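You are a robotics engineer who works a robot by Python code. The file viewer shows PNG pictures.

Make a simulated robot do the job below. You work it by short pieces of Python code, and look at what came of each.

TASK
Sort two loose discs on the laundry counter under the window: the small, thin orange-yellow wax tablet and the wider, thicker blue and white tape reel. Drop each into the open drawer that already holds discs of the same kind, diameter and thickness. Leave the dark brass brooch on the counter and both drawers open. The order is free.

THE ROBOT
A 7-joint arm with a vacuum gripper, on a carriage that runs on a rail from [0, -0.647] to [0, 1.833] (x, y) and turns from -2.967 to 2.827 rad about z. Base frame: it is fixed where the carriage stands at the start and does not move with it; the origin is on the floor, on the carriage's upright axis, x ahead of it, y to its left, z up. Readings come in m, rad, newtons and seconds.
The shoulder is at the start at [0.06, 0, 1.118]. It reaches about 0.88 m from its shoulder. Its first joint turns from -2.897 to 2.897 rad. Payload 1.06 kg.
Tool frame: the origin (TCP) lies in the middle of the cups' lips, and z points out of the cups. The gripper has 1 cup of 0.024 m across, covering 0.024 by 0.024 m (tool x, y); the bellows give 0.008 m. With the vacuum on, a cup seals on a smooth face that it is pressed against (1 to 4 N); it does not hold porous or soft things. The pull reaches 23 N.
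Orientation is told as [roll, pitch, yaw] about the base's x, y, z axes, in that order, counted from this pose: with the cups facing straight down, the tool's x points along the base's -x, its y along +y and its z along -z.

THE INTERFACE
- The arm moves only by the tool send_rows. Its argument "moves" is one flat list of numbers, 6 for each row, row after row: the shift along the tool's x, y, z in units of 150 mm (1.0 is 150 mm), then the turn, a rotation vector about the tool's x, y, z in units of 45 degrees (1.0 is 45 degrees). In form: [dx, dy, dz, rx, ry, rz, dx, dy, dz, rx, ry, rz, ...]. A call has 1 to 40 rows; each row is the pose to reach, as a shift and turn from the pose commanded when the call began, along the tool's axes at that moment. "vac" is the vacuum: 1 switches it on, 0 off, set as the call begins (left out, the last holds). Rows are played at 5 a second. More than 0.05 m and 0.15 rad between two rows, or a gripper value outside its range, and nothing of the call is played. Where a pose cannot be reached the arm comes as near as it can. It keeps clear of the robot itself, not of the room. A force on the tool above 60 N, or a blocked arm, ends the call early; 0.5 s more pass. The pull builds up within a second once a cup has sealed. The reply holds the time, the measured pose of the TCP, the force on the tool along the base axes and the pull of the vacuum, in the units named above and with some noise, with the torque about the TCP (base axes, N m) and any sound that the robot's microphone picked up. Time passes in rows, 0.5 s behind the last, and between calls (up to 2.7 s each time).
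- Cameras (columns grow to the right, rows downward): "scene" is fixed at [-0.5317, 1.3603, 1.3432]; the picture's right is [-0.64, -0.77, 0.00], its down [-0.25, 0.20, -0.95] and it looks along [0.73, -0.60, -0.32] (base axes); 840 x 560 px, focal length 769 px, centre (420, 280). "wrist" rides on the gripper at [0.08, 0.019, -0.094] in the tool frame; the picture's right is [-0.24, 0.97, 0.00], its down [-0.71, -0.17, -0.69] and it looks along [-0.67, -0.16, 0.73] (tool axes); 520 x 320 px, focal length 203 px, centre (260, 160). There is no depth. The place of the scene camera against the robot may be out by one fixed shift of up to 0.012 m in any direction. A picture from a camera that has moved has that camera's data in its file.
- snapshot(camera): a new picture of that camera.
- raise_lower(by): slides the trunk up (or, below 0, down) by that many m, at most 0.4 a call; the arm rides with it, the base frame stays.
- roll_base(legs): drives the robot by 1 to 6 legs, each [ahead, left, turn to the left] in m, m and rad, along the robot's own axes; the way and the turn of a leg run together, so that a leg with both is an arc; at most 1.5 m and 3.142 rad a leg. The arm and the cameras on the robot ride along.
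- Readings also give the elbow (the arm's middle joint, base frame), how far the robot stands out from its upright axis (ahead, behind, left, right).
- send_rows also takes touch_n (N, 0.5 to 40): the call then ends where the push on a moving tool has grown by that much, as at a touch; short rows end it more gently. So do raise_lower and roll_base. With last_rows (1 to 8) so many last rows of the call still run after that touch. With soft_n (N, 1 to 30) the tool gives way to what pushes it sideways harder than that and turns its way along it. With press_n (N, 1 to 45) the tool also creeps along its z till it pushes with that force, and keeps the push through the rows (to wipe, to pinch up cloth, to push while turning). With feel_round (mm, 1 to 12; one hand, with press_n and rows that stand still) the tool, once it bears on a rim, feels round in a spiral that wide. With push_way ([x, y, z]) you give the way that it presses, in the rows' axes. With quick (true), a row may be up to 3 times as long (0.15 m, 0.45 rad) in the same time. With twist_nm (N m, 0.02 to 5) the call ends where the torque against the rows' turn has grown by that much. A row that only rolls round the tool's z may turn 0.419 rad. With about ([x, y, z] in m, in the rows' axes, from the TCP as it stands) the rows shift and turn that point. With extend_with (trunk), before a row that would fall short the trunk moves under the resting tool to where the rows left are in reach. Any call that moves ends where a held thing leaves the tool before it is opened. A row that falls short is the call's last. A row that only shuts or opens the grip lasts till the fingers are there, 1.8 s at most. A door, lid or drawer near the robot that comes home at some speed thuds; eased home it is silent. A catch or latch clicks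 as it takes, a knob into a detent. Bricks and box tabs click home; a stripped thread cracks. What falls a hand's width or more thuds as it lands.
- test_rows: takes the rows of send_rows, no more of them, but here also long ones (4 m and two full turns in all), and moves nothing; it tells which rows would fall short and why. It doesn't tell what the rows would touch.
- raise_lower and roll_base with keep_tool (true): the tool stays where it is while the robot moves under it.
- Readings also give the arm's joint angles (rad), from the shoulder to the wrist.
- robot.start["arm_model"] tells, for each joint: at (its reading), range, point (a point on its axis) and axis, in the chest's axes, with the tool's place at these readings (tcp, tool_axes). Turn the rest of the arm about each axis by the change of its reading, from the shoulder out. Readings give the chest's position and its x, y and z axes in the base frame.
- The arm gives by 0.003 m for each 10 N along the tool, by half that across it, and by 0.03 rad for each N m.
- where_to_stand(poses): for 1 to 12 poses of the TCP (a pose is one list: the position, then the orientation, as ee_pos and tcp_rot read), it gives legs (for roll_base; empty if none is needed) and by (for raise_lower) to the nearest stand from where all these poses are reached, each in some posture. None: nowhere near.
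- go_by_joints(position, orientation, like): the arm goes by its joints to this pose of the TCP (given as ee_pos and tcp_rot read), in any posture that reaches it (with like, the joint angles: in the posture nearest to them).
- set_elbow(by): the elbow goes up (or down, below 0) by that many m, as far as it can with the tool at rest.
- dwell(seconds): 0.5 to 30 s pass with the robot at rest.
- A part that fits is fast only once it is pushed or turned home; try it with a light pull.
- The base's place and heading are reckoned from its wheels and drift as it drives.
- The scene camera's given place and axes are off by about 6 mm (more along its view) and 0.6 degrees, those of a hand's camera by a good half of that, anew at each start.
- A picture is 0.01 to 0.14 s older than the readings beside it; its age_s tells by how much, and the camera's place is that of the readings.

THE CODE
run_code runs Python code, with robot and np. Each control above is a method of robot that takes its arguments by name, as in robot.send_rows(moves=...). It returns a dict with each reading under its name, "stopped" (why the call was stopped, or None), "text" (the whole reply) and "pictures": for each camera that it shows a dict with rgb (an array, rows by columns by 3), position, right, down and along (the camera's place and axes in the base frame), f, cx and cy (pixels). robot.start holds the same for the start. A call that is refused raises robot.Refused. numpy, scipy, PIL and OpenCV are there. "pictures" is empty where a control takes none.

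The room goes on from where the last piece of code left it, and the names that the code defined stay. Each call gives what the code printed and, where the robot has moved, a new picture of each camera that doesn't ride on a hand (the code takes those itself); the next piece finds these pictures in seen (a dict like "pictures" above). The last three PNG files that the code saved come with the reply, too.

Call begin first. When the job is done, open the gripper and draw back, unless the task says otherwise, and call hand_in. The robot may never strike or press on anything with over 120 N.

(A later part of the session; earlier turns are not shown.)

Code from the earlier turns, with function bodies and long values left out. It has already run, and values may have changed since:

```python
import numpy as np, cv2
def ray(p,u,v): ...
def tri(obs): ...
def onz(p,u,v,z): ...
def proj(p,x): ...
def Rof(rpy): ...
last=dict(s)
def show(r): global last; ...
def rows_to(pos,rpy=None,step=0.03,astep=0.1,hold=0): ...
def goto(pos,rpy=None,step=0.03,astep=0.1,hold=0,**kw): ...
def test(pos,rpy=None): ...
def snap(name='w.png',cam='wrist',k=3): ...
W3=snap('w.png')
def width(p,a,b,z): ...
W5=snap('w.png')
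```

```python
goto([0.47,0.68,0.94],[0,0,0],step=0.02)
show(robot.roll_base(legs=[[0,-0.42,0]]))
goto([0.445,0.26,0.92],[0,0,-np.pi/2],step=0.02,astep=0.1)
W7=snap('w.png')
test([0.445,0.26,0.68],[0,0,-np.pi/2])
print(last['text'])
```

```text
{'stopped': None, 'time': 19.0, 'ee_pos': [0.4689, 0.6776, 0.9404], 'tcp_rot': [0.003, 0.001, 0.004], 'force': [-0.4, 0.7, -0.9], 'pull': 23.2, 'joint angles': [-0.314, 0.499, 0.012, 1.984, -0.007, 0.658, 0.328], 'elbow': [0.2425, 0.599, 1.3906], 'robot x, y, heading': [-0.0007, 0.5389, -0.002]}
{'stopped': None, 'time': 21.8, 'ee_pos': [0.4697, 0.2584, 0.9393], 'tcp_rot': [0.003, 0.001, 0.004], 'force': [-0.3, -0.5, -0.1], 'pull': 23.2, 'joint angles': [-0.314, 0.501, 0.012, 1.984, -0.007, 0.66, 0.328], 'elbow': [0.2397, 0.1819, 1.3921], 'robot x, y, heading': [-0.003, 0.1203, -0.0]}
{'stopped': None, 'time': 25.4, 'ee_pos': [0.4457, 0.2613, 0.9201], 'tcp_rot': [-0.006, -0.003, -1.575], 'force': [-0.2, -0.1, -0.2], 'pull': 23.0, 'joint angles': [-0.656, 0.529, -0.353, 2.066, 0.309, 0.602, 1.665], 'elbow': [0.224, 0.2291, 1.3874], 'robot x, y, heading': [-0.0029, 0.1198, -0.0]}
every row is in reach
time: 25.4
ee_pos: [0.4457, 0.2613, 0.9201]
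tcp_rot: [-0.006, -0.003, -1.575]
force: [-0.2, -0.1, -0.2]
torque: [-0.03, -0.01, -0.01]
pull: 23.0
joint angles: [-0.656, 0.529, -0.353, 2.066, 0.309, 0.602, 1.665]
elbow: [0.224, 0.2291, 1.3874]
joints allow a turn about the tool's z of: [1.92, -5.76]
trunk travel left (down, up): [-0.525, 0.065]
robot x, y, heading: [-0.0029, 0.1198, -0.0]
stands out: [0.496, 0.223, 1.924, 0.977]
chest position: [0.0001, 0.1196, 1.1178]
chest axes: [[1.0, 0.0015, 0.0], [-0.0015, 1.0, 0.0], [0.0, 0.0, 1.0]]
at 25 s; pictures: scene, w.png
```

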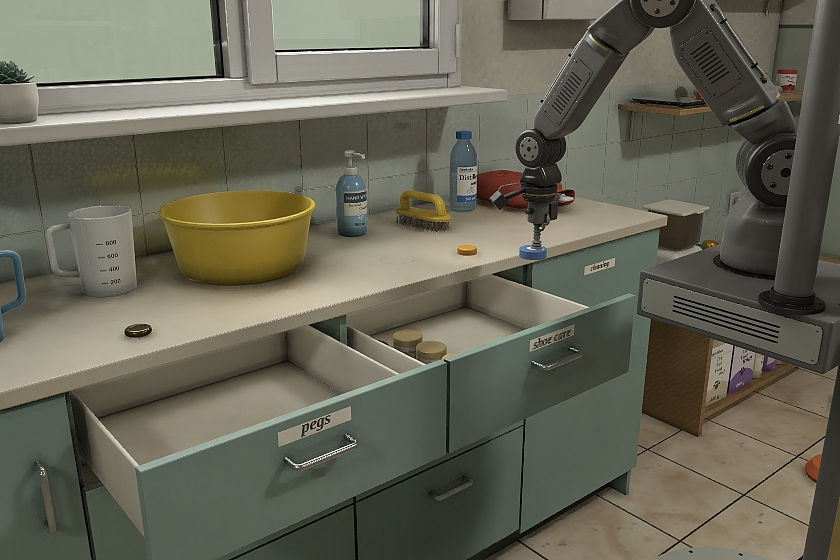

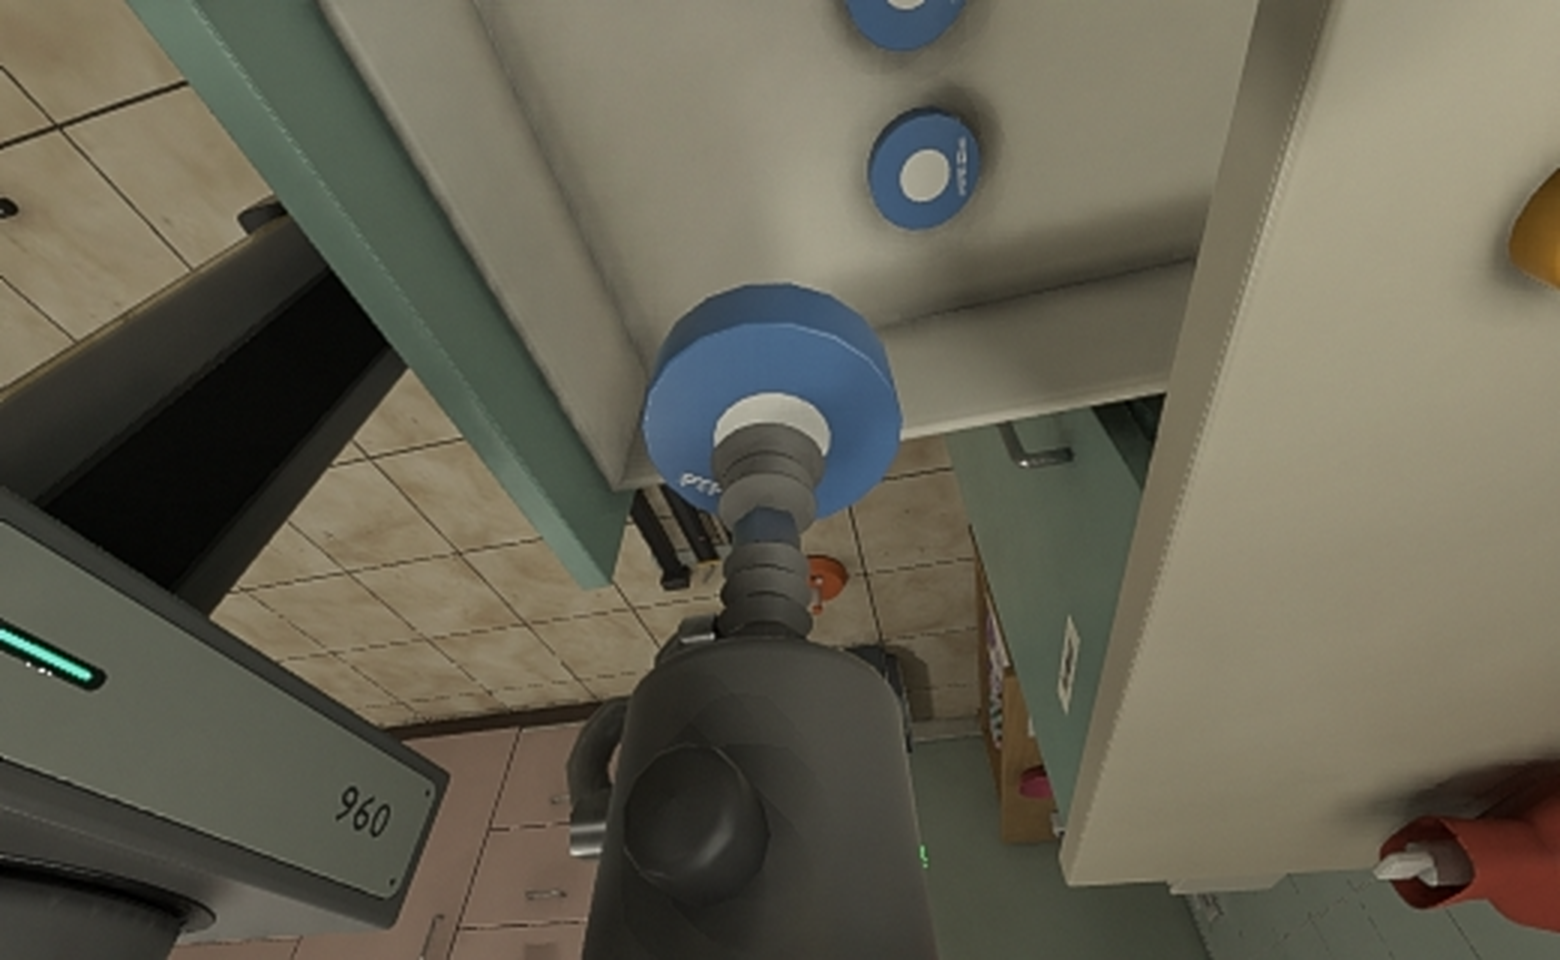

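```python
print(onz(W7,925/3,175/3,0.687))
goto([0.445,0.26,0.82],[0,0,-np.pi/2],step=0.02)
goto([0.445,0.26,0.735],[0,0,-np.pi/2],step=0.005,touch_n=4)
W8=snap('w.png',k=2)
```

```text
[0.5121 0.2276 0.687 ]
{'stopped': None, 'time': 27.3, 'ee_pos': [0.4463, 0.2585, 0.824], 'tcp_rot': [0.004, -0.001, -1.563], 'force': [0.6, -0.2, -0.2], 'pull': 22.3, 'joint angles': [-0.548, 0.77, -0.223, 2.03, 0.419, 0.38, 1.559], 'elbow': [0.2834, 0.2474, 1.3307], 'robot x, y, heading': [-0.0029, 0.1198, -0.0]}
{'stopped': None, 'time': 31.2, 'ee_pos': [0.4439, 0.2594, 0.7325], 'tcp_rot': [0.003, 0.001, -1.574], 'force': [-0.6, -0.9, -0.6], 'pull': 22.8, 'joint angles': [-0.464, 1.016, -0.126, 1.922, 0.475, 0.23, 1.511], 'elbow': [0.332, 0.2493, 1.2615], 'robot x, y, heading': [-0.0029, 0.1198, -0.0]}
at 31 s; pictures: scene, w.png
```

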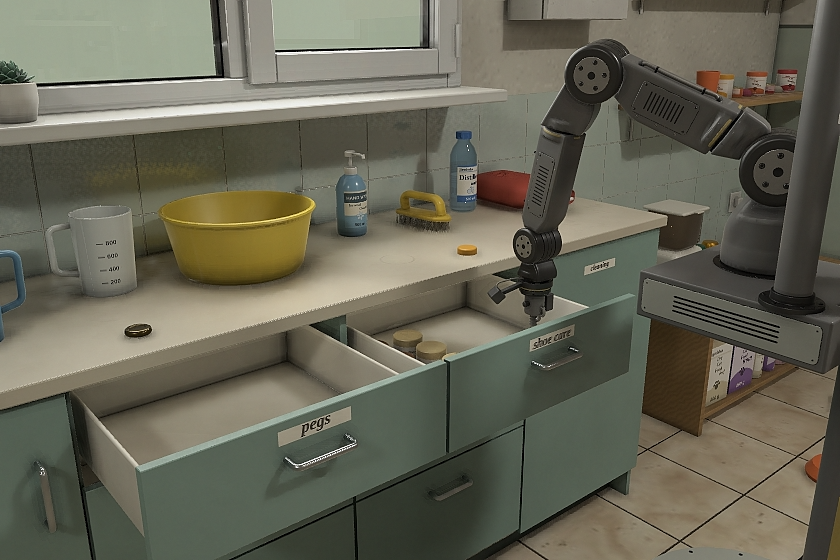

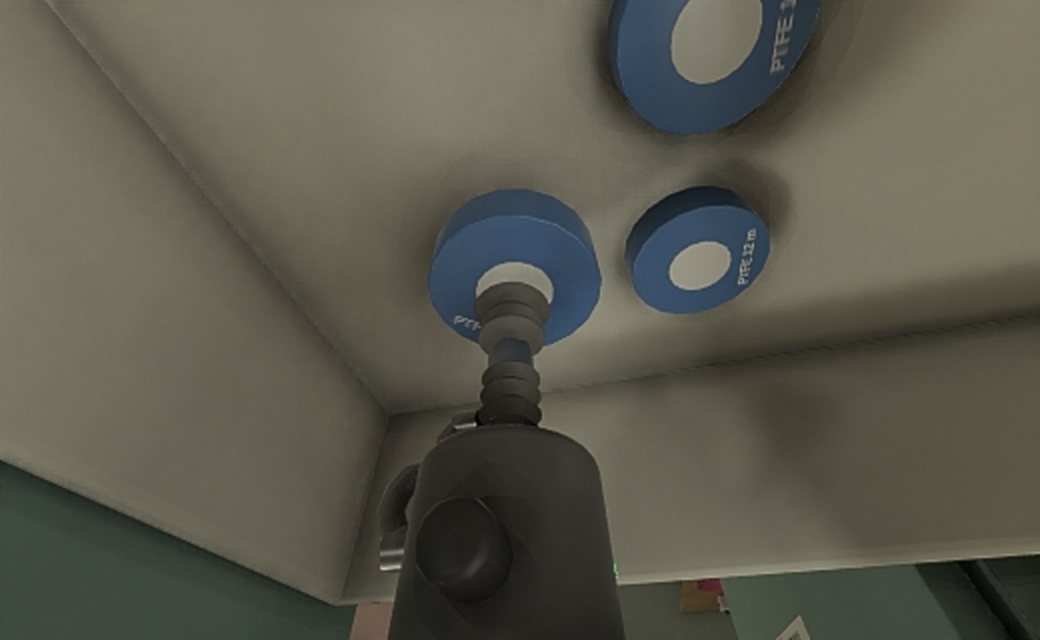

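```python
goto([0.444,0.26,0.675],[0,0,-np.pi/2],step=0.003,touch_n=2.5)
show(robot.dwell(seconds=0.6))
W9=snap('w.png',k=2)
```

```text
{'stopped': "stopped in row 15: the force on the tool changed by as much as was asked; the commanded pose now lies on the row's line, as far along as the tool got", 'time': 34.6, 'ee_pos': [0.4452, 0.2593, 0.6961], 'tcp_rot': [0.003, 0.001, -1.574], 'force': [-0.2, 0.0, 0.0], 'pull': 22.4, 'joint angles': [-0.442, 1.121, -0.098, 1.857, 0.487, 0.185, 1.496], 'elbow': [0.346, 0.2525, 1.2273], 'robot x, y, heading': [-0.0029, 0.1198, -0.0]}
{'stopped': None, 'time': 35.2, 'ee_pos': [0.445, 0.2602, 0.6945], 'tcp_rot': [0.003, 0.001, -1.574], 'force': [-0.3, 0.6, -0.3], 'pull': 22.6, 'joint angles': [-0.443, 1.121, -0.098, 1.855, 0.487, 0.187, 1.497], 'elbow': [0.346, 0.2525, 1.2273], 'robot x, y, heading': [-0.0029, 0.1198, -0.0]}
at 35 s; pictures: scene, w.png
```

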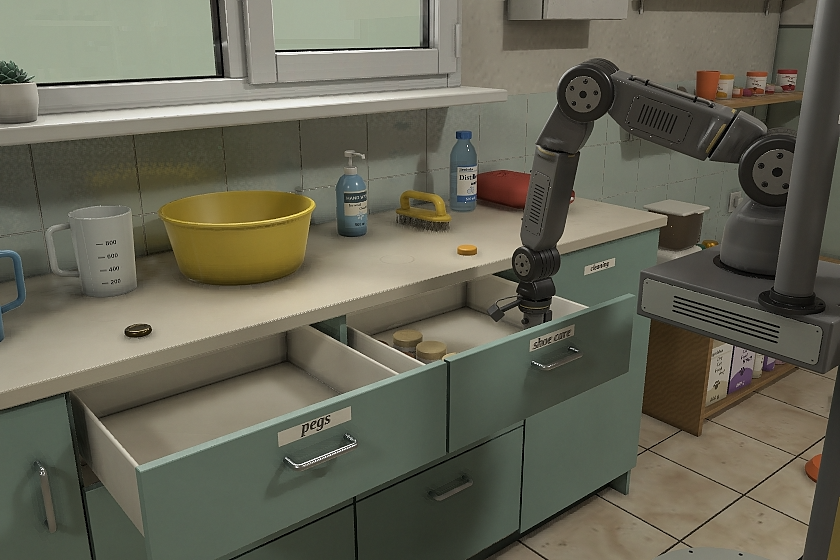

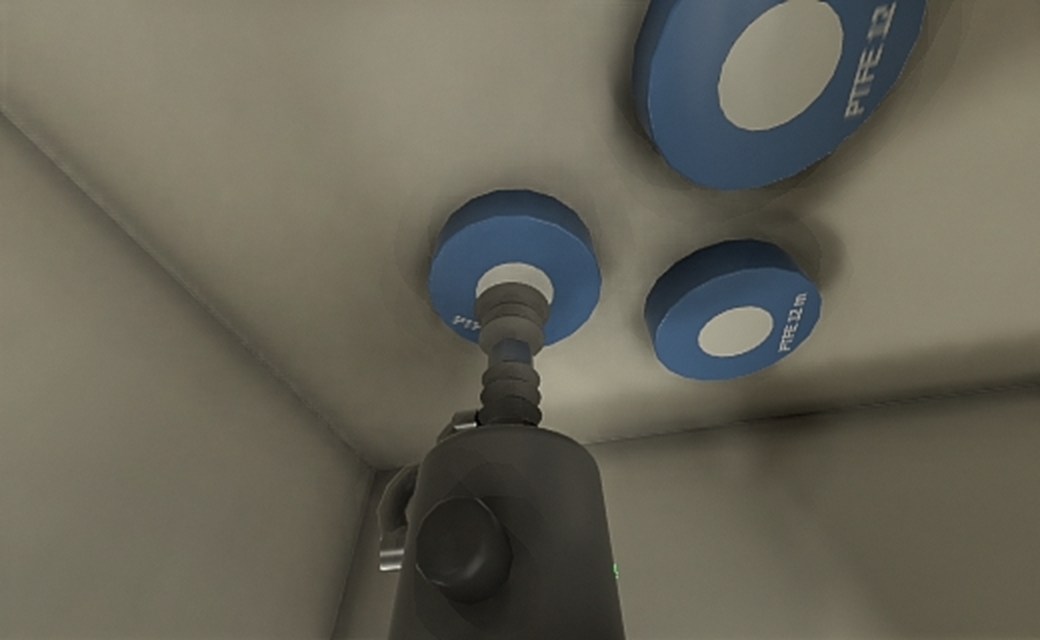

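```python
show(robot.send_rows(moves=[0.0]*6*4,vac=0))
goto([0.445,0.26,0.73],[0,0,-np.pi/2],step=0.006)
W10=snap('w.png',k=2)
goto([0.445,0.26,0.93],[0,0,-np.pi/2],step=0.025)
W11=snap('w2.png',k=2)
```

```text
{'stopped': None, 'time': 36.7, 'ee_pos': [0.445, 0.2602, 0.6946], 'tcp_rot': [0.003, 0.001, -1.574], 'force': [0.7, 0.4, 0.7], 'pull': 0.1, 'joint angles': [-0.443, 1.121, -0.098, 1.855, 0.487, 0.187, 1.497], 'elbow': [0.346, 0.2525, 1.2273], 'robot x, y, heading': [-0.0029, 0.1198, -0.0]}
{'stopped': None, 'time': 38.2, 'ee_pos': [0.4448, 0.26, 0.7318], 'tcp_rot': [-0.005, -0.001, -1.568], 'force': [-0.2, -0.6, -0.4], 'pull': 0.1, 'joint angles': [-0.466, 1.021, -0.129, 1.915, 0.48, 0.243, 1.501], 'elbow': [0.3315, 0.2483, 1.2595], 'robot x, y, heading': [-0.0029, 0.1198, -0.0]}
{'stopped': None, 'time': 40.4, 'ee_pos': [0.4438, 0.2606, 0.9309], 'tcp_rot': [-0.004, -0.001, -1.568], 'force': [0.0, 0.0, 0.0], 'pull': 0.0, 'joint angles': [-0.691, 0.506, -0.389, 2.073, 0.323, 0.623, 1.651], 'elbow': [0.2171, 0.2295, 1.391], 'robot x, y, heading': [-0.0029, 0.1198, -0.0]}
at 40 s; pictures: scene, w.png, w2.png
```

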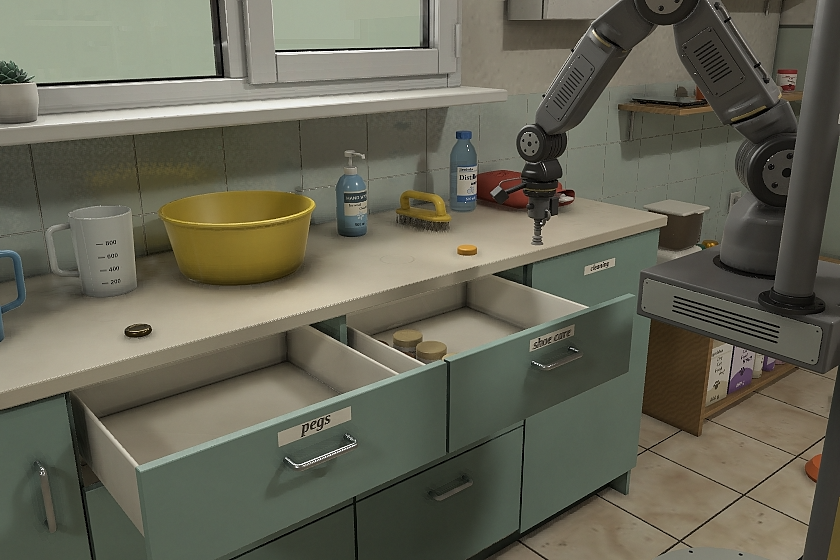

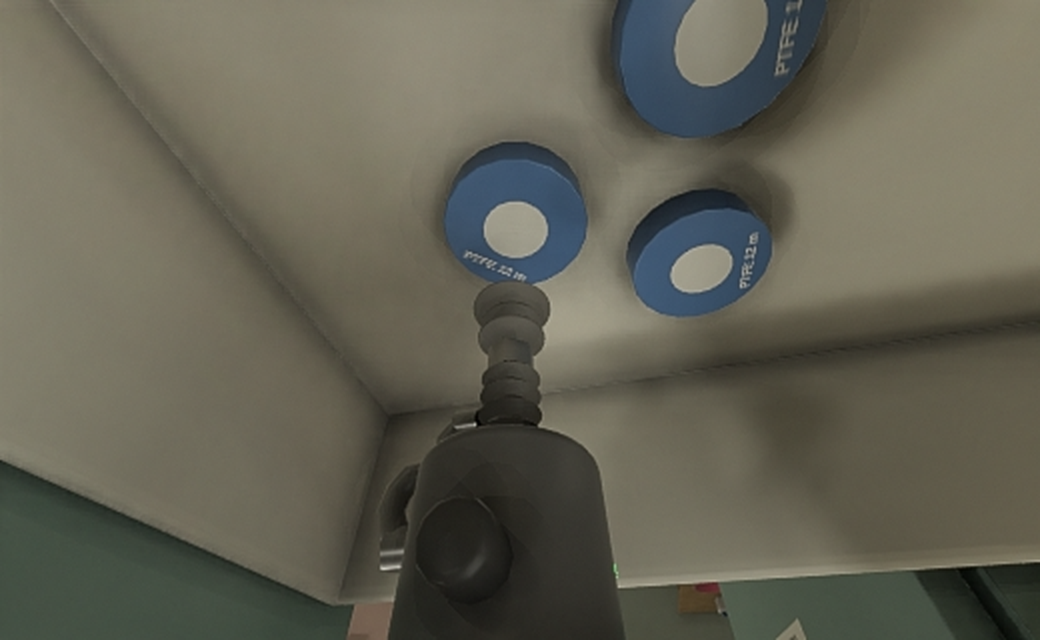

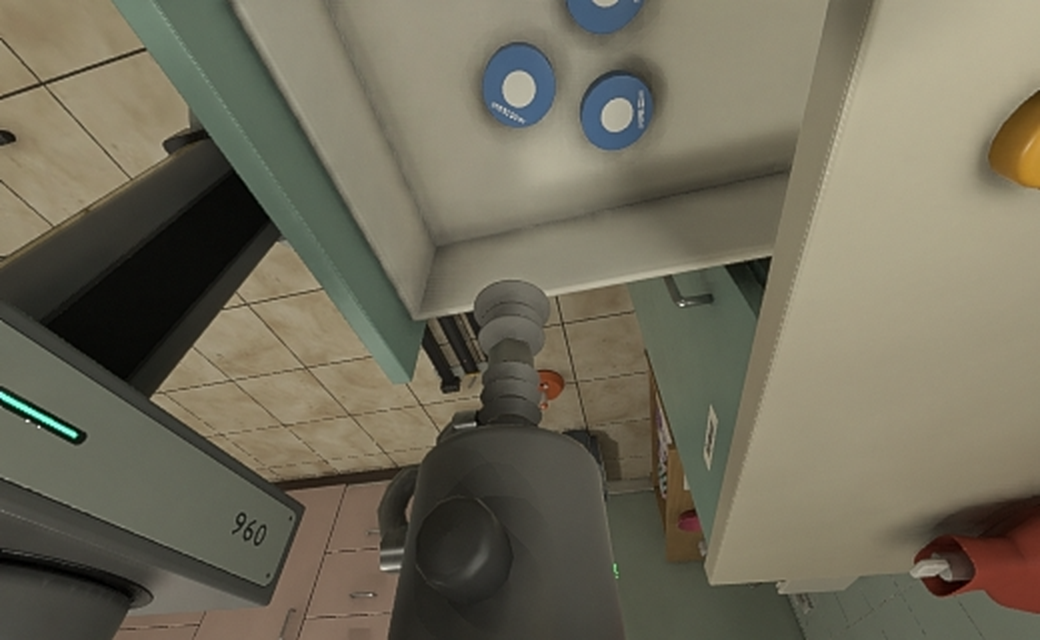

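```python
goto([0.664,0.241,0.93],[0,0,0],step=0.025)
W12=snap('w2.png',k=2)
goto([0.664,0.241,0.895],[0,0,0],step=0.012,hold=1)
W13=snap('w.png')
print(proj(W13,[0.664,0.241,0.866])*3, proj(W13,last['ee_pos'])*3)
```

```text
{'stopped': None, 'time': 44.0, 'ee_pos': [0.6656, 0.2396, 0.9294], 'tcp_rot': [0.002, -0.008, 0.0], 'force': [-0.2, 0.0, -0.8], 'pull': 0.1, 'joint angles': [-0.204, 0.983, -0.019, 1.121, 0.017, 1.033, 0.188], 'elbow': [0.3471, 0.1812, 1.269], 'robot x, y, heading': [-0.0029, 0.1198, -0.0]}
{'stopped': None, 'time': 45.0, 'ee_pos': [0.6614, 0.2411, 0.8956], 'tcp_rot': [-0.002, 0.005, -0.005], 'force': [0.3, -0.5, -0.3], 'pull': 0.1, 'joint angles': [-0.206, 1.037, -0.017, 1.119, 0.019, 0.99, 0.19], 'elbow': [0.3577, 0.1803, 1.2563], 'robot x, y, heading': [-0.0029, 0.1198, -0.0]}
[781.76814923 379.88044166] [779.35200438 451.31201356]
at 45 s; pictures: scene, w2.png, w.png
```

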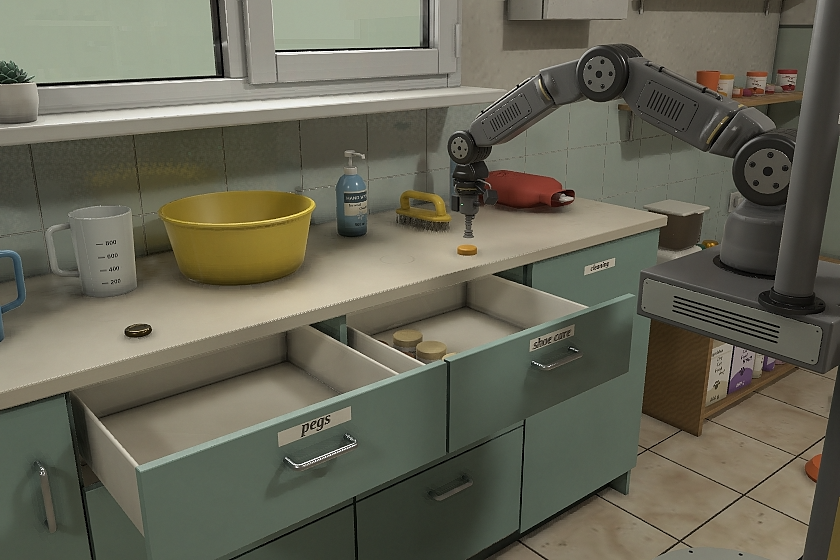

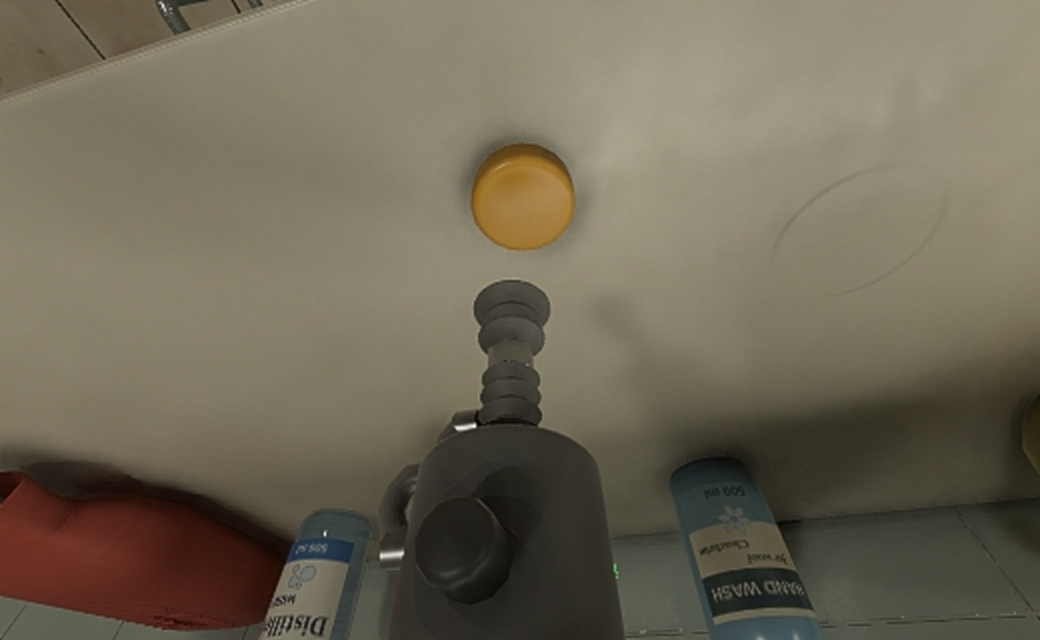

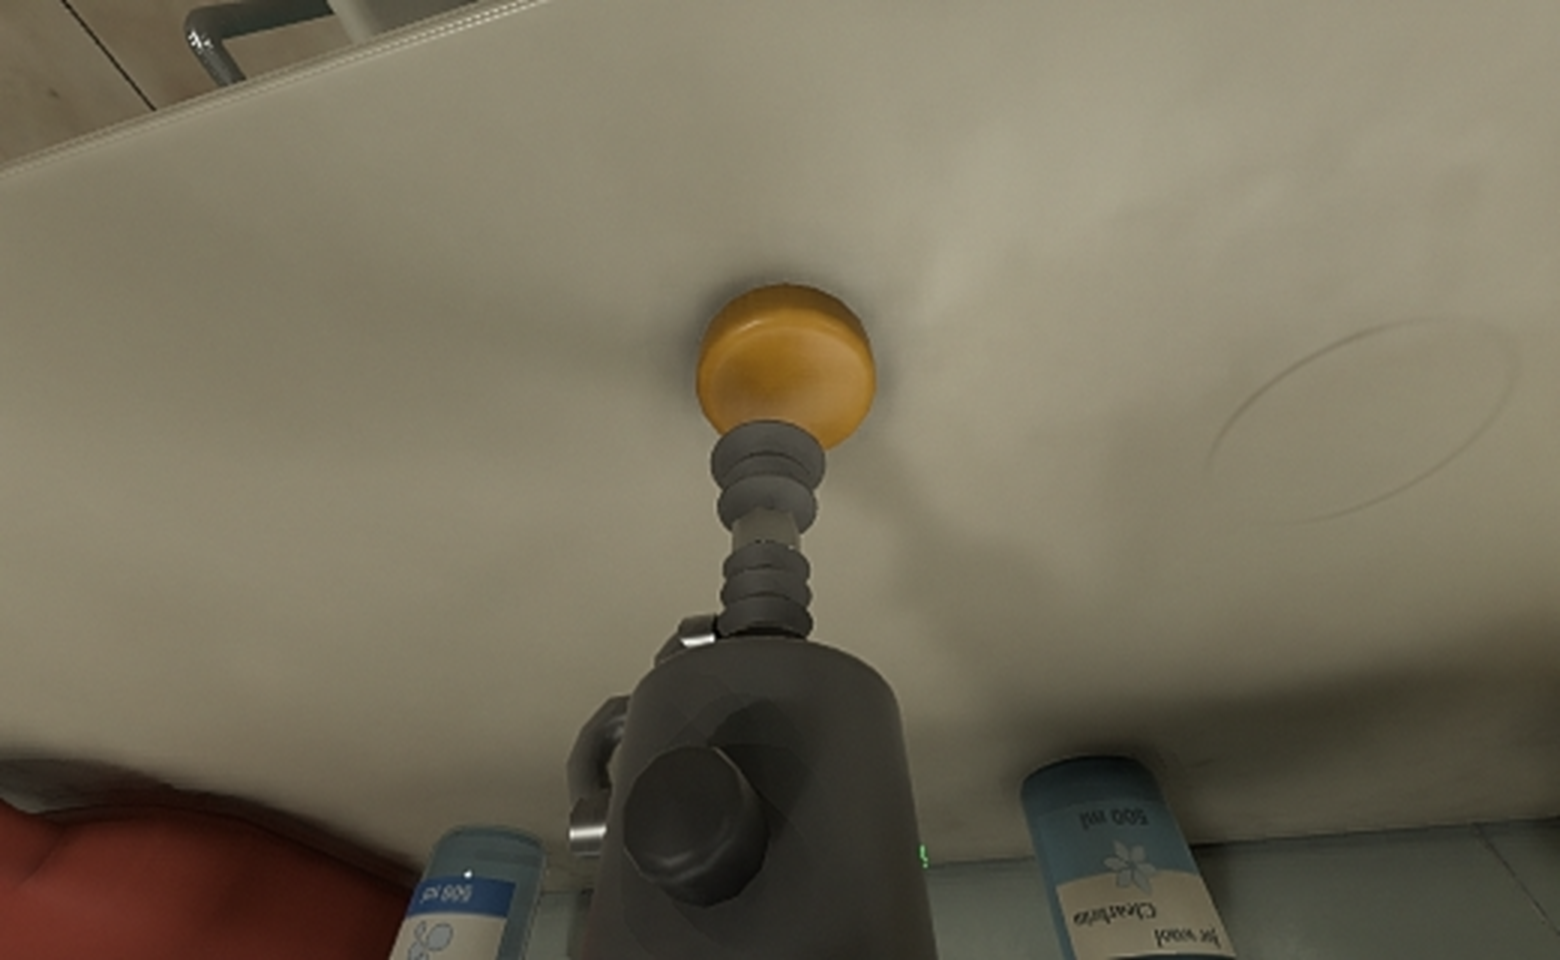

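```python
goto([0.665,0.2445,0.885],[0,0,0],step=0.005,hold=1)
goto([0.665,0.2445,0.856],[0,0,0],step=0.003,touch_n=3,vac=1)
show(robot.dwell(seconds=1.0))
W14=snap('w.png',k=2)
```

```text
{'stopped': None, 'time': 45.9, 'ee_pos': [0.6669, 0.245, 0.8852], 'tcp_rot': [-0.002, 0.003, -0.005], 'force': [-0.3, 0.2, 0.4], 'pull': 0.0, 'joint angles': [-0.211, 1.077, -0.017, 1.075, 0.019, 0.993, 0.195], 'elbow': [0.3653, 0.1817, 1.2433], 'robot x, y, heading': [-0.0029, 0.1198, -0.0]}
{'stopped': "stopped in row 5: the force on the tool changed by as much as was asked; the commanded pose now lies on the row's line, as far along as the tool got", 'time': 47.5, 'ee_pos': [0.6654, 0.2436, 0.8745], 'tcp_rot': [0.006, -0.002, -0.004], 'force': [-0.4, -0.6, 0.2], 'pull': 22.7, 'joint angles': [-0.206, 1.084, -0.014, 1.094, 0.023, 0.96, 0.192], 'elbow': [0.3618, 0.1853, 1.2398], 'robot x, y, heading': [-0.0029, 0.1198, -0.0]}
{'stopped': None, 'time': 48.5, 'ee_pos': [0.6655, 0.2436, 0.8745], 'tcp_rot': [0.006, -0.002, -0.004], 'force': [0.0, -0.1, -0.4], 'pull': 22.3, 'joint angles': [-0.206, 1.084, -0.014, 1.094, 0.023, 0.96, 0.192], 'elbow': [0.3618, 0.1853, 1.2398], 'robot x, y, heading': [-0.0029, 0.1198, -0.0]}
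at 48 s; pictures: scene, w.png
```

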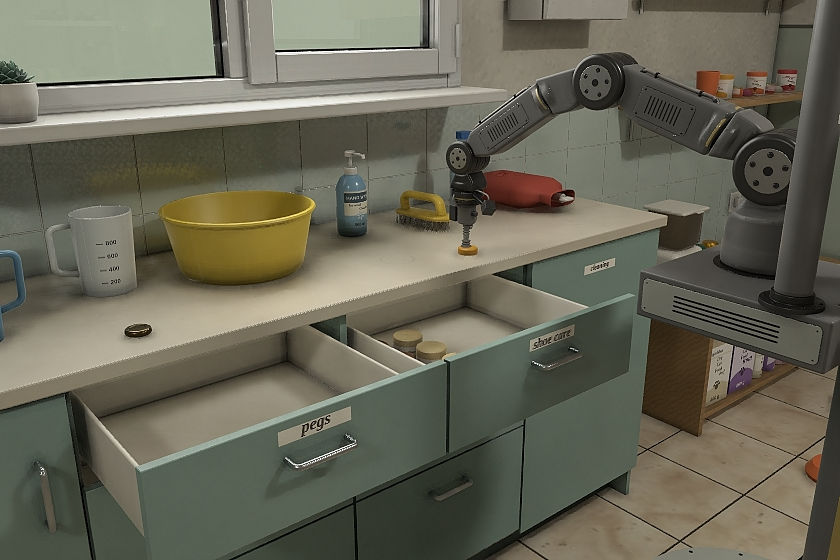

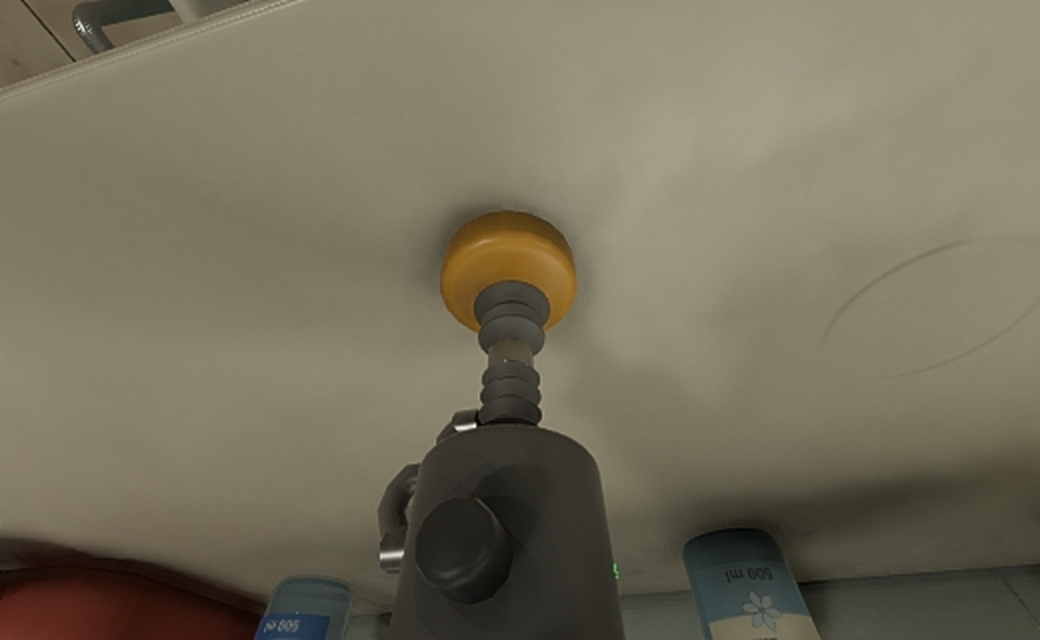

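```python
goto([0.665,0.244,0.94],[0,0,0],step=0.012)
for uv in((850,410),(940,372),(977,365),(1085,362),(1120,335),(1238,338),(1282,318),(1410,283)): print(uv,onz(W3,uv[0]/3,uv[1]/3,0.678))
print('floor edge',onz(W3,1425/3,380/3,0.67),'counter edge',onz(W3,1200/3,640/3,0.852),onz(W3,1500/3,600/3,0.852))
goto([0.50,0.30,0.94],[0,0,0],step=0.02)
W15=snap('w.png',k=2)
```

```text
{'stopped': None, 'time': 50.2, 'ee_pos': [0.6647, 0.2464, 0.9389], 'tcp_rot': [0.0, 0.002, 0.004], 'force': [-0.2, 0.1, -0.2], 'pull': 22.9, 'joint angles': [-0.213, 0.977, -0.016, 1.1, 0.016, 1.068, 0.192], 'elbow': [0.3491, 0.1848, 1.2747], 'robot x, y, heading': [-0.0029, 0.1198, -0.0]}
(850, 410) [0.477  0.6995 0.678 ]
(940, 372) [0.4628 0.7663 0.678 ]
(977, 365) [0.4632 0.7918 0.678 ]
(1085, 362) [0.4761 0.8627 0.678 ]
(1120, 335) [0.4627 0.8862 0.678 ]
(1238, 338) [0.4804 0.9589 0.678 ]
(1282, 318) [0.473  0.9853 0.678 ]
(1410, 283) [0.4672 1.0584 0.678 ]
floor edge [0.5349 1.0777 0.67  ] counter edge [0.5825 0.8445 0.852 ] [0.5813 0.9659 0.852 ]
{'stopped': None, 'time': 52.4, 'ee_pos': [0.5015, 0.2965, 0.939], 'tcp_rot': [-0.006, -0.003, 0.007], 'force': [0.5, -0.5, -0.8], 'pull': 22.7, 'joint angles': [-0.394, 0.59, -0.012, 1.827, 0.002, 0.724, 0.377], 'elbow': [0.2565, 0.2015, 1.3737], 'robot x, y, heading': [-0.0029, 0.1198, -0.0]}
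at 52 s; pictures: scene, w.png
```

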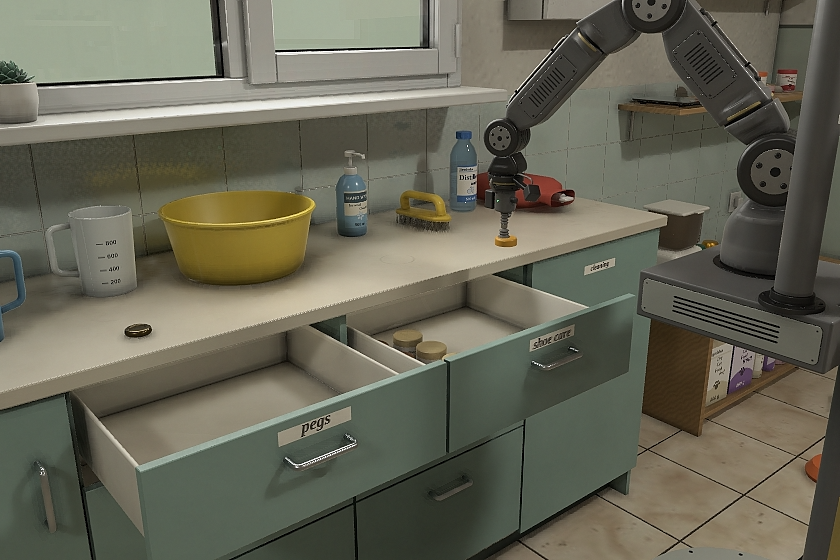

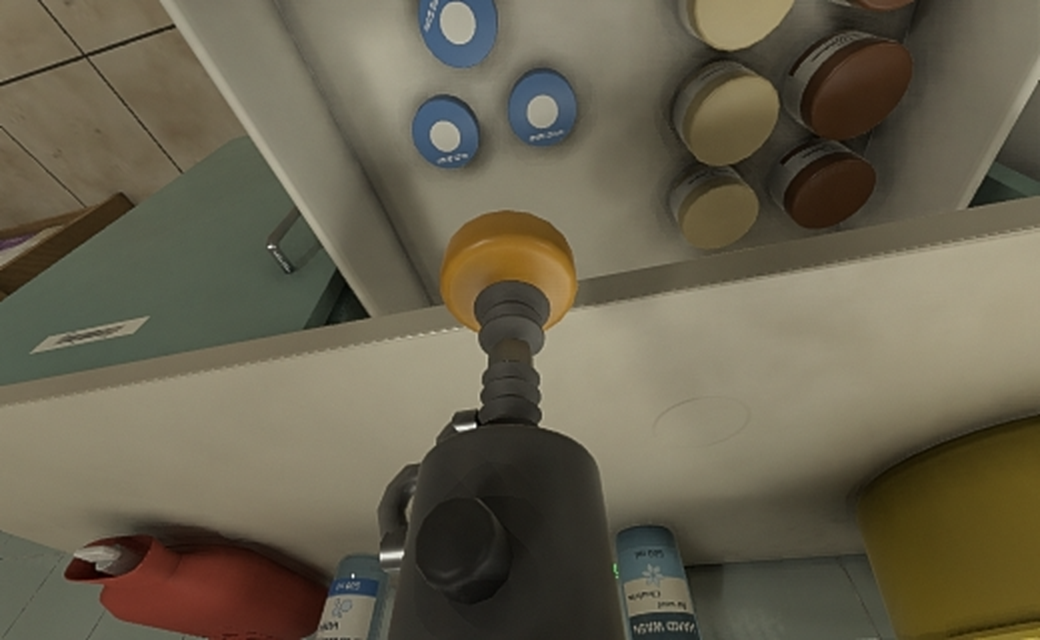

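```python
show(robot.roll_base(legs=[[0,0.60,0]]))
goto([0.515,0.885,0.90],[0,0,0],step=0.015)
W16=snap('w.png')
test([0.515,0.885,0.68],[0,0,0])
print(proj(W16,[0.515,0.885,0.67])*3)
```

```text
{'stopped': None, 'time': 55.7, 'ee_pos': [0.5016, 0.8969, 0.9395], 'tcp_rot': [-0.003, -0.004, -0.004], 'force': [-0.3, -0.4, -1.1], 'pull': 23.4, 'joint angles': [-0.394, 0.59, -0.014, 1.826, 0.002, 0.726, 0.377], 'elbow': [0.261, 0.8032, 1.372], 'robot x, y, heading': [0.0021, 0.725, -0.006]}
{'stopped': None, 'time': 56.6, 'ee_pos': [0.5164, 0.8825, 0.9002], 'tcp_rot': [-0.003, -0.002, -0.004], 'force': [0.1, -0.9, -0.9], 'pull': 23.2, 'joint angles': [-0.358, 0.693, -0.012, 1.787, 0.005, 0.661, 0.34], 'elbow': [0.286, 0.8064, 1.3486], 'robot x, y, heading': [0.0021, 0.7247, -0.006]}
every row is in reach
[785.27672343 134.24739558]
at 57 s; pictures: scene, w.png
```

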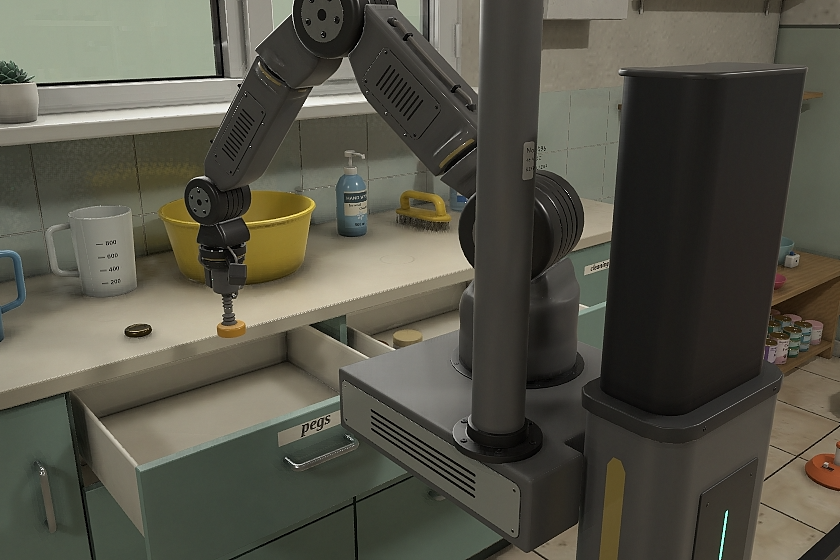

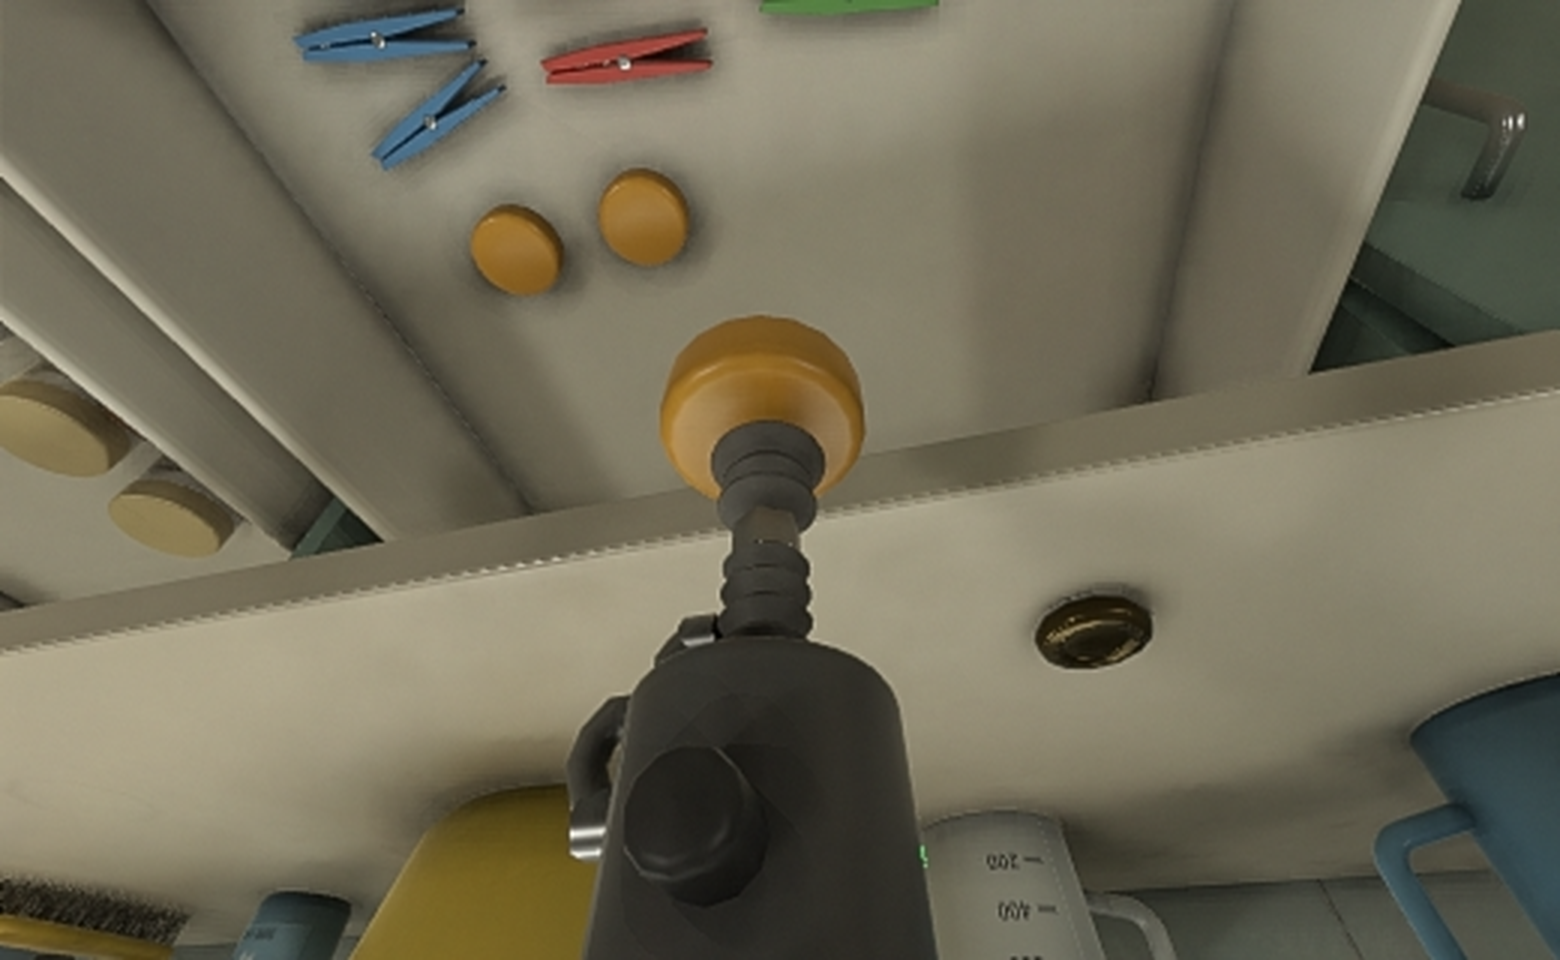

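```python
print('edge',onz(W16,900/3,503/3,0.855),'peg',onz(W16,710/3,68/3,0.678),onz(W16,850/3,12/3,0.678),'wax',onz(W16,644/3,220/3,0.685))
goto([0.514,0.885,0.73],[0,0,0],step=0.005,touch_n=4)
W17=snap('w.png',k=2)
```

```text
edge [0.5835 0.9066 0.855 ] peg [0.4802 0.8596 0.678 ] [0.4754 0.9219 0.678 ] wax [0.532  0.8087 0.685 ]
{'stopped': None, 'time': 64.1, 'ee_pos': [0.5134, 0.885, 0.7291], 'tcp_rot': [-0.002, 0.003, 0.003], 'force': [-0.4, 0.0, -0.7], 'pull': 23.3, 'joint angles': [-0.358, 1.103, -0.005, 1.642, 0.01, 0.396, 0.337], 'elbow': [0.3541, 0.8321, 1.2362], 'robot x, y, heading': [0.0021, 0.7247, -0.006]}
at 64 s; pictures: scene, w.png
```

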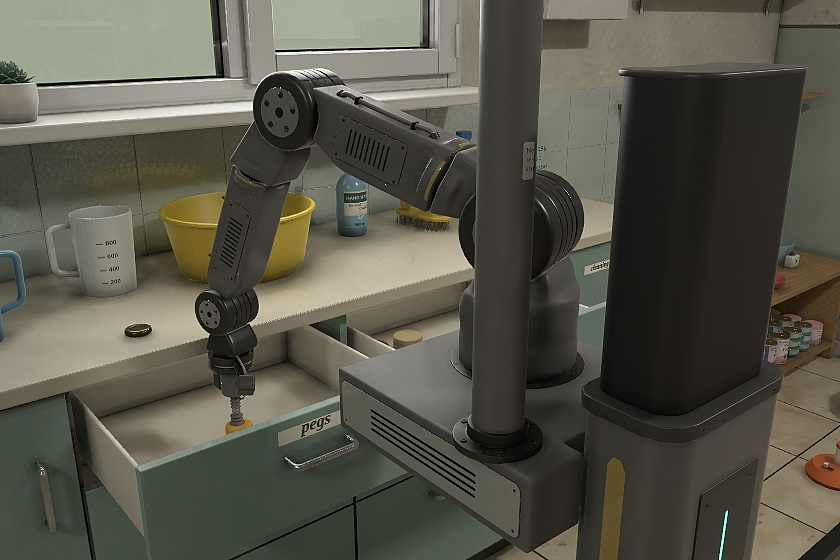

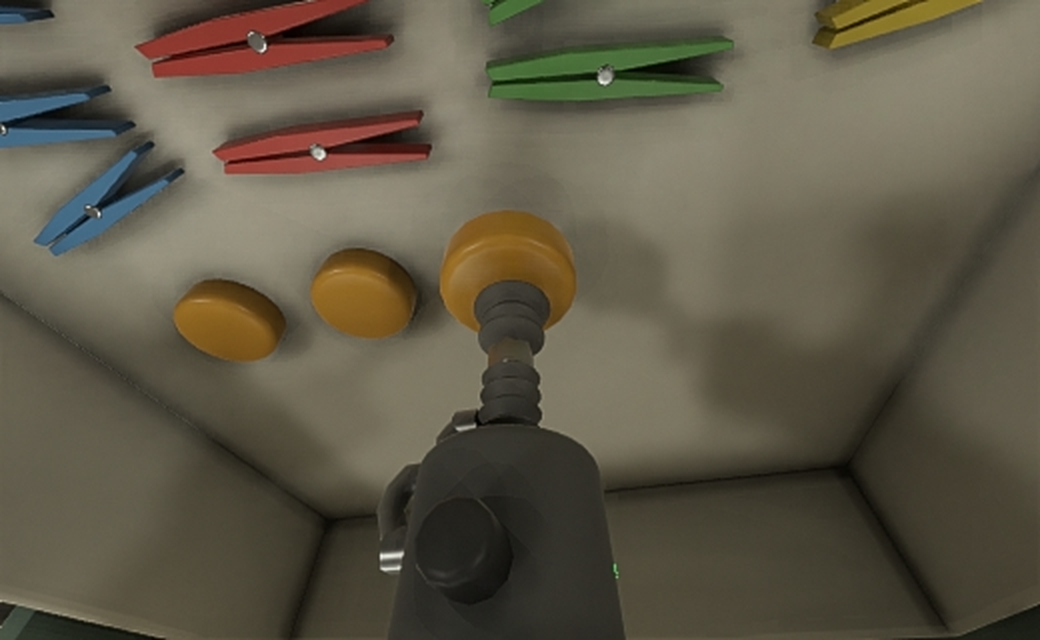

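```python
goto([0.514,0.885,0.675],[0,0,0],step=0.003,touch_n=2.5)
show(robot.dwell(seconds=0.6))
W18=snap('w.png',k=2)
```

```text
{'stopped': "stopped in row 15: the force on the tool changed by as much as was asked; the commanded pose now lies on the row's line, as far along as the tool got", 'time': 67.5, 'ee_pos': [0.5122, 0.8864, 0.6946], 'tcp_rot': [-0.002, 0.003, 0.003], 'force': [0.2, -0.1, 0.9], 'pull': 23.3, 'joint angles': [-0.361, 1.201, -0.005, 1.578, 0.012, 0.365, 0.337], 'elbow': [0.3626, 0.8337, 1.2054], 'robot x, y, heading': [0.0021, 0.7247, -0.006]}
{'stopped': None, 'time': 68.1, 'ee_pos': [0.511, 0.8876, 0.6941], 'tcp_rot': [-0.002, 0.003, 0.003], 'force': [0.3, 0.2, 0.7], 'pull': 23.3, 'joint angles': [-0.363, 1.199, -0.005, 1.58, 0.012, 0.365, 0.339], 'elbow': [0.3617, 0.8353, 1.2041], 'robot x, y, heading': [0.0021, 0.7247, -0.006]}
at 68 s; pictures: scene, w.png
```

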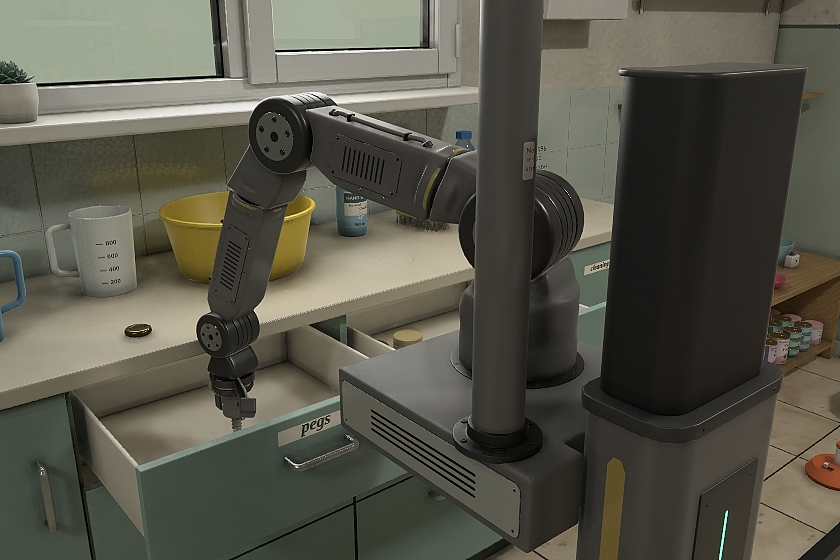

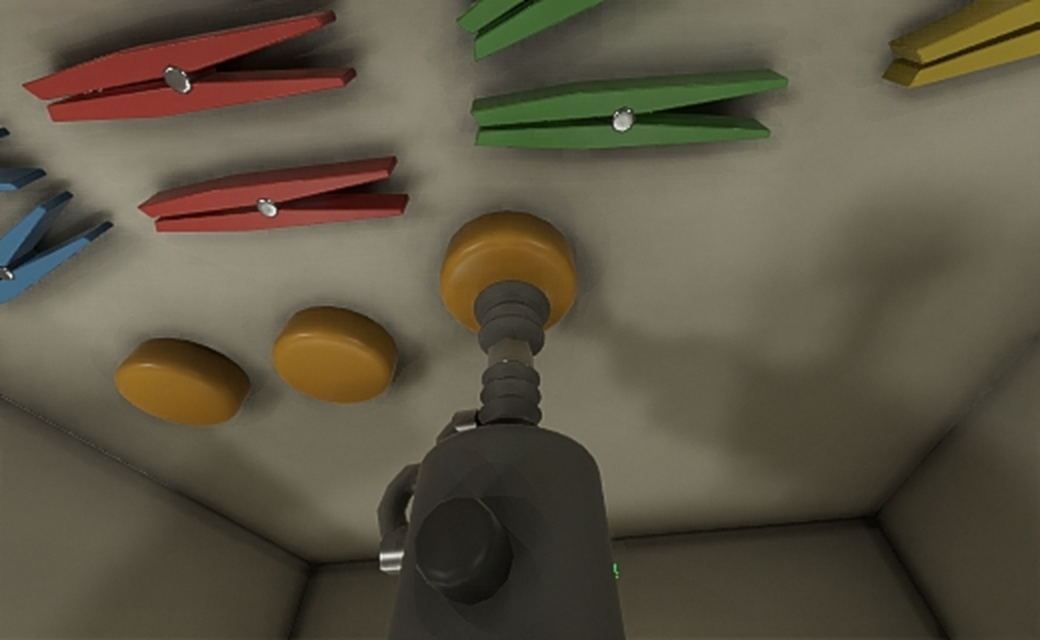

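```python
show(robot.send_rows(moves=[0.0]*6*4,vac=0))
goto([0.511,0.887,0.73],[0,0,0],step=0.006)
W19=snap('w.png',k=2)
goto([0.505,0.887,0.96],[0,0,0],step=0.025)
goto([0.42,0.86,1.03],[0,0.45,0],step=0.025)
show(robot.roll_base(legs=[[0,-0.17,0]]))
W20=snap('w2.png')
```

```text
{'stopped': None, 'time': 69.3, 'ee_pos': [0.511, 0.8876, 0.6941], 'tcp_rot': [-0.002, 0.003, 0.003], 'force': [0.5, 0.5, -0.6], 'pull': 0.0, 'joint angles': [-0.363, 1.199, -0.005, 1.58, 0.012, 0.365, 0.339], 'elbow': [0.3617, 0.8353, 1.2041], 'robot x, y, heading': [0.0021, 0.7247, -0.006]}
{'stopped': None, 'time': 71.0, 'ee_pos': [0.5139, 0.8881, 0.729], 'tcp_rot': [0.005, -0.004, 0.005], 'force': [-0.4, -0.3, 0.6], 'pull': 0.0, 'joint angles': [-0.354, 1.105, 0.0, 1.642, 0.012, 0.389, 0.332], 'elbow': [0.3558, 0.828, 1.2344], 'robot x, y, heading': [0.0021, 0.7247, -0.006]}
{'stopped': None, 'time': 73.4, 'ee_pos': [0.5053, 0.8834, 0.9594], 'tcp_rot': [0.001, 0.0, -0.006], 'force': [0.4, 0.9, 0.5], 'pull': 0.0, 'joint angles': [-0.368, 0.55, -0.014, 1.822, 0.01, 0.77, 0.346], 'elbow': [0.2537, 0.794, 1.3823], 'robot x, y, heading': [0.0021, 0.7247, -0.006]}
{'stopped': None, 'time': 74.9, 'ee_pos': [0.4188, 0.8607, 1.0299], 'tcp_rot': [0.002, 0.453, -0.004], 'force': [0.2, 0.5, -0.5], 'pull': 0.1, 'joint angles': [-0.279, 0.443, 0.037, 1.822, 0.124, 1.312, 0.251], 'elbow': [0.2273, 0.7695, 1.4015], 'robot x, y, heading': [0.0021, 0.7247, -0.006]}
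{'stopped': None, 'time': 76.5, 'ee_pos': [0.42, 0.6969, 1.0306], 'tcp_rot': [0.001, 0.455, -0.002], 'force': [0.4, -0.3, 0.3], 'pull': 0.1, 'joint angles': [-0.279, 0.443, 0.037, 1.82, 0.124, 1.314, 0.253], 'elbow': [0.2266, 0.6078, 1.4022], 'robot x, y, heading': [-0.0007, 0.5604, -0.01]}
at 77 s; pictures: scene, w.png, w2.png
```

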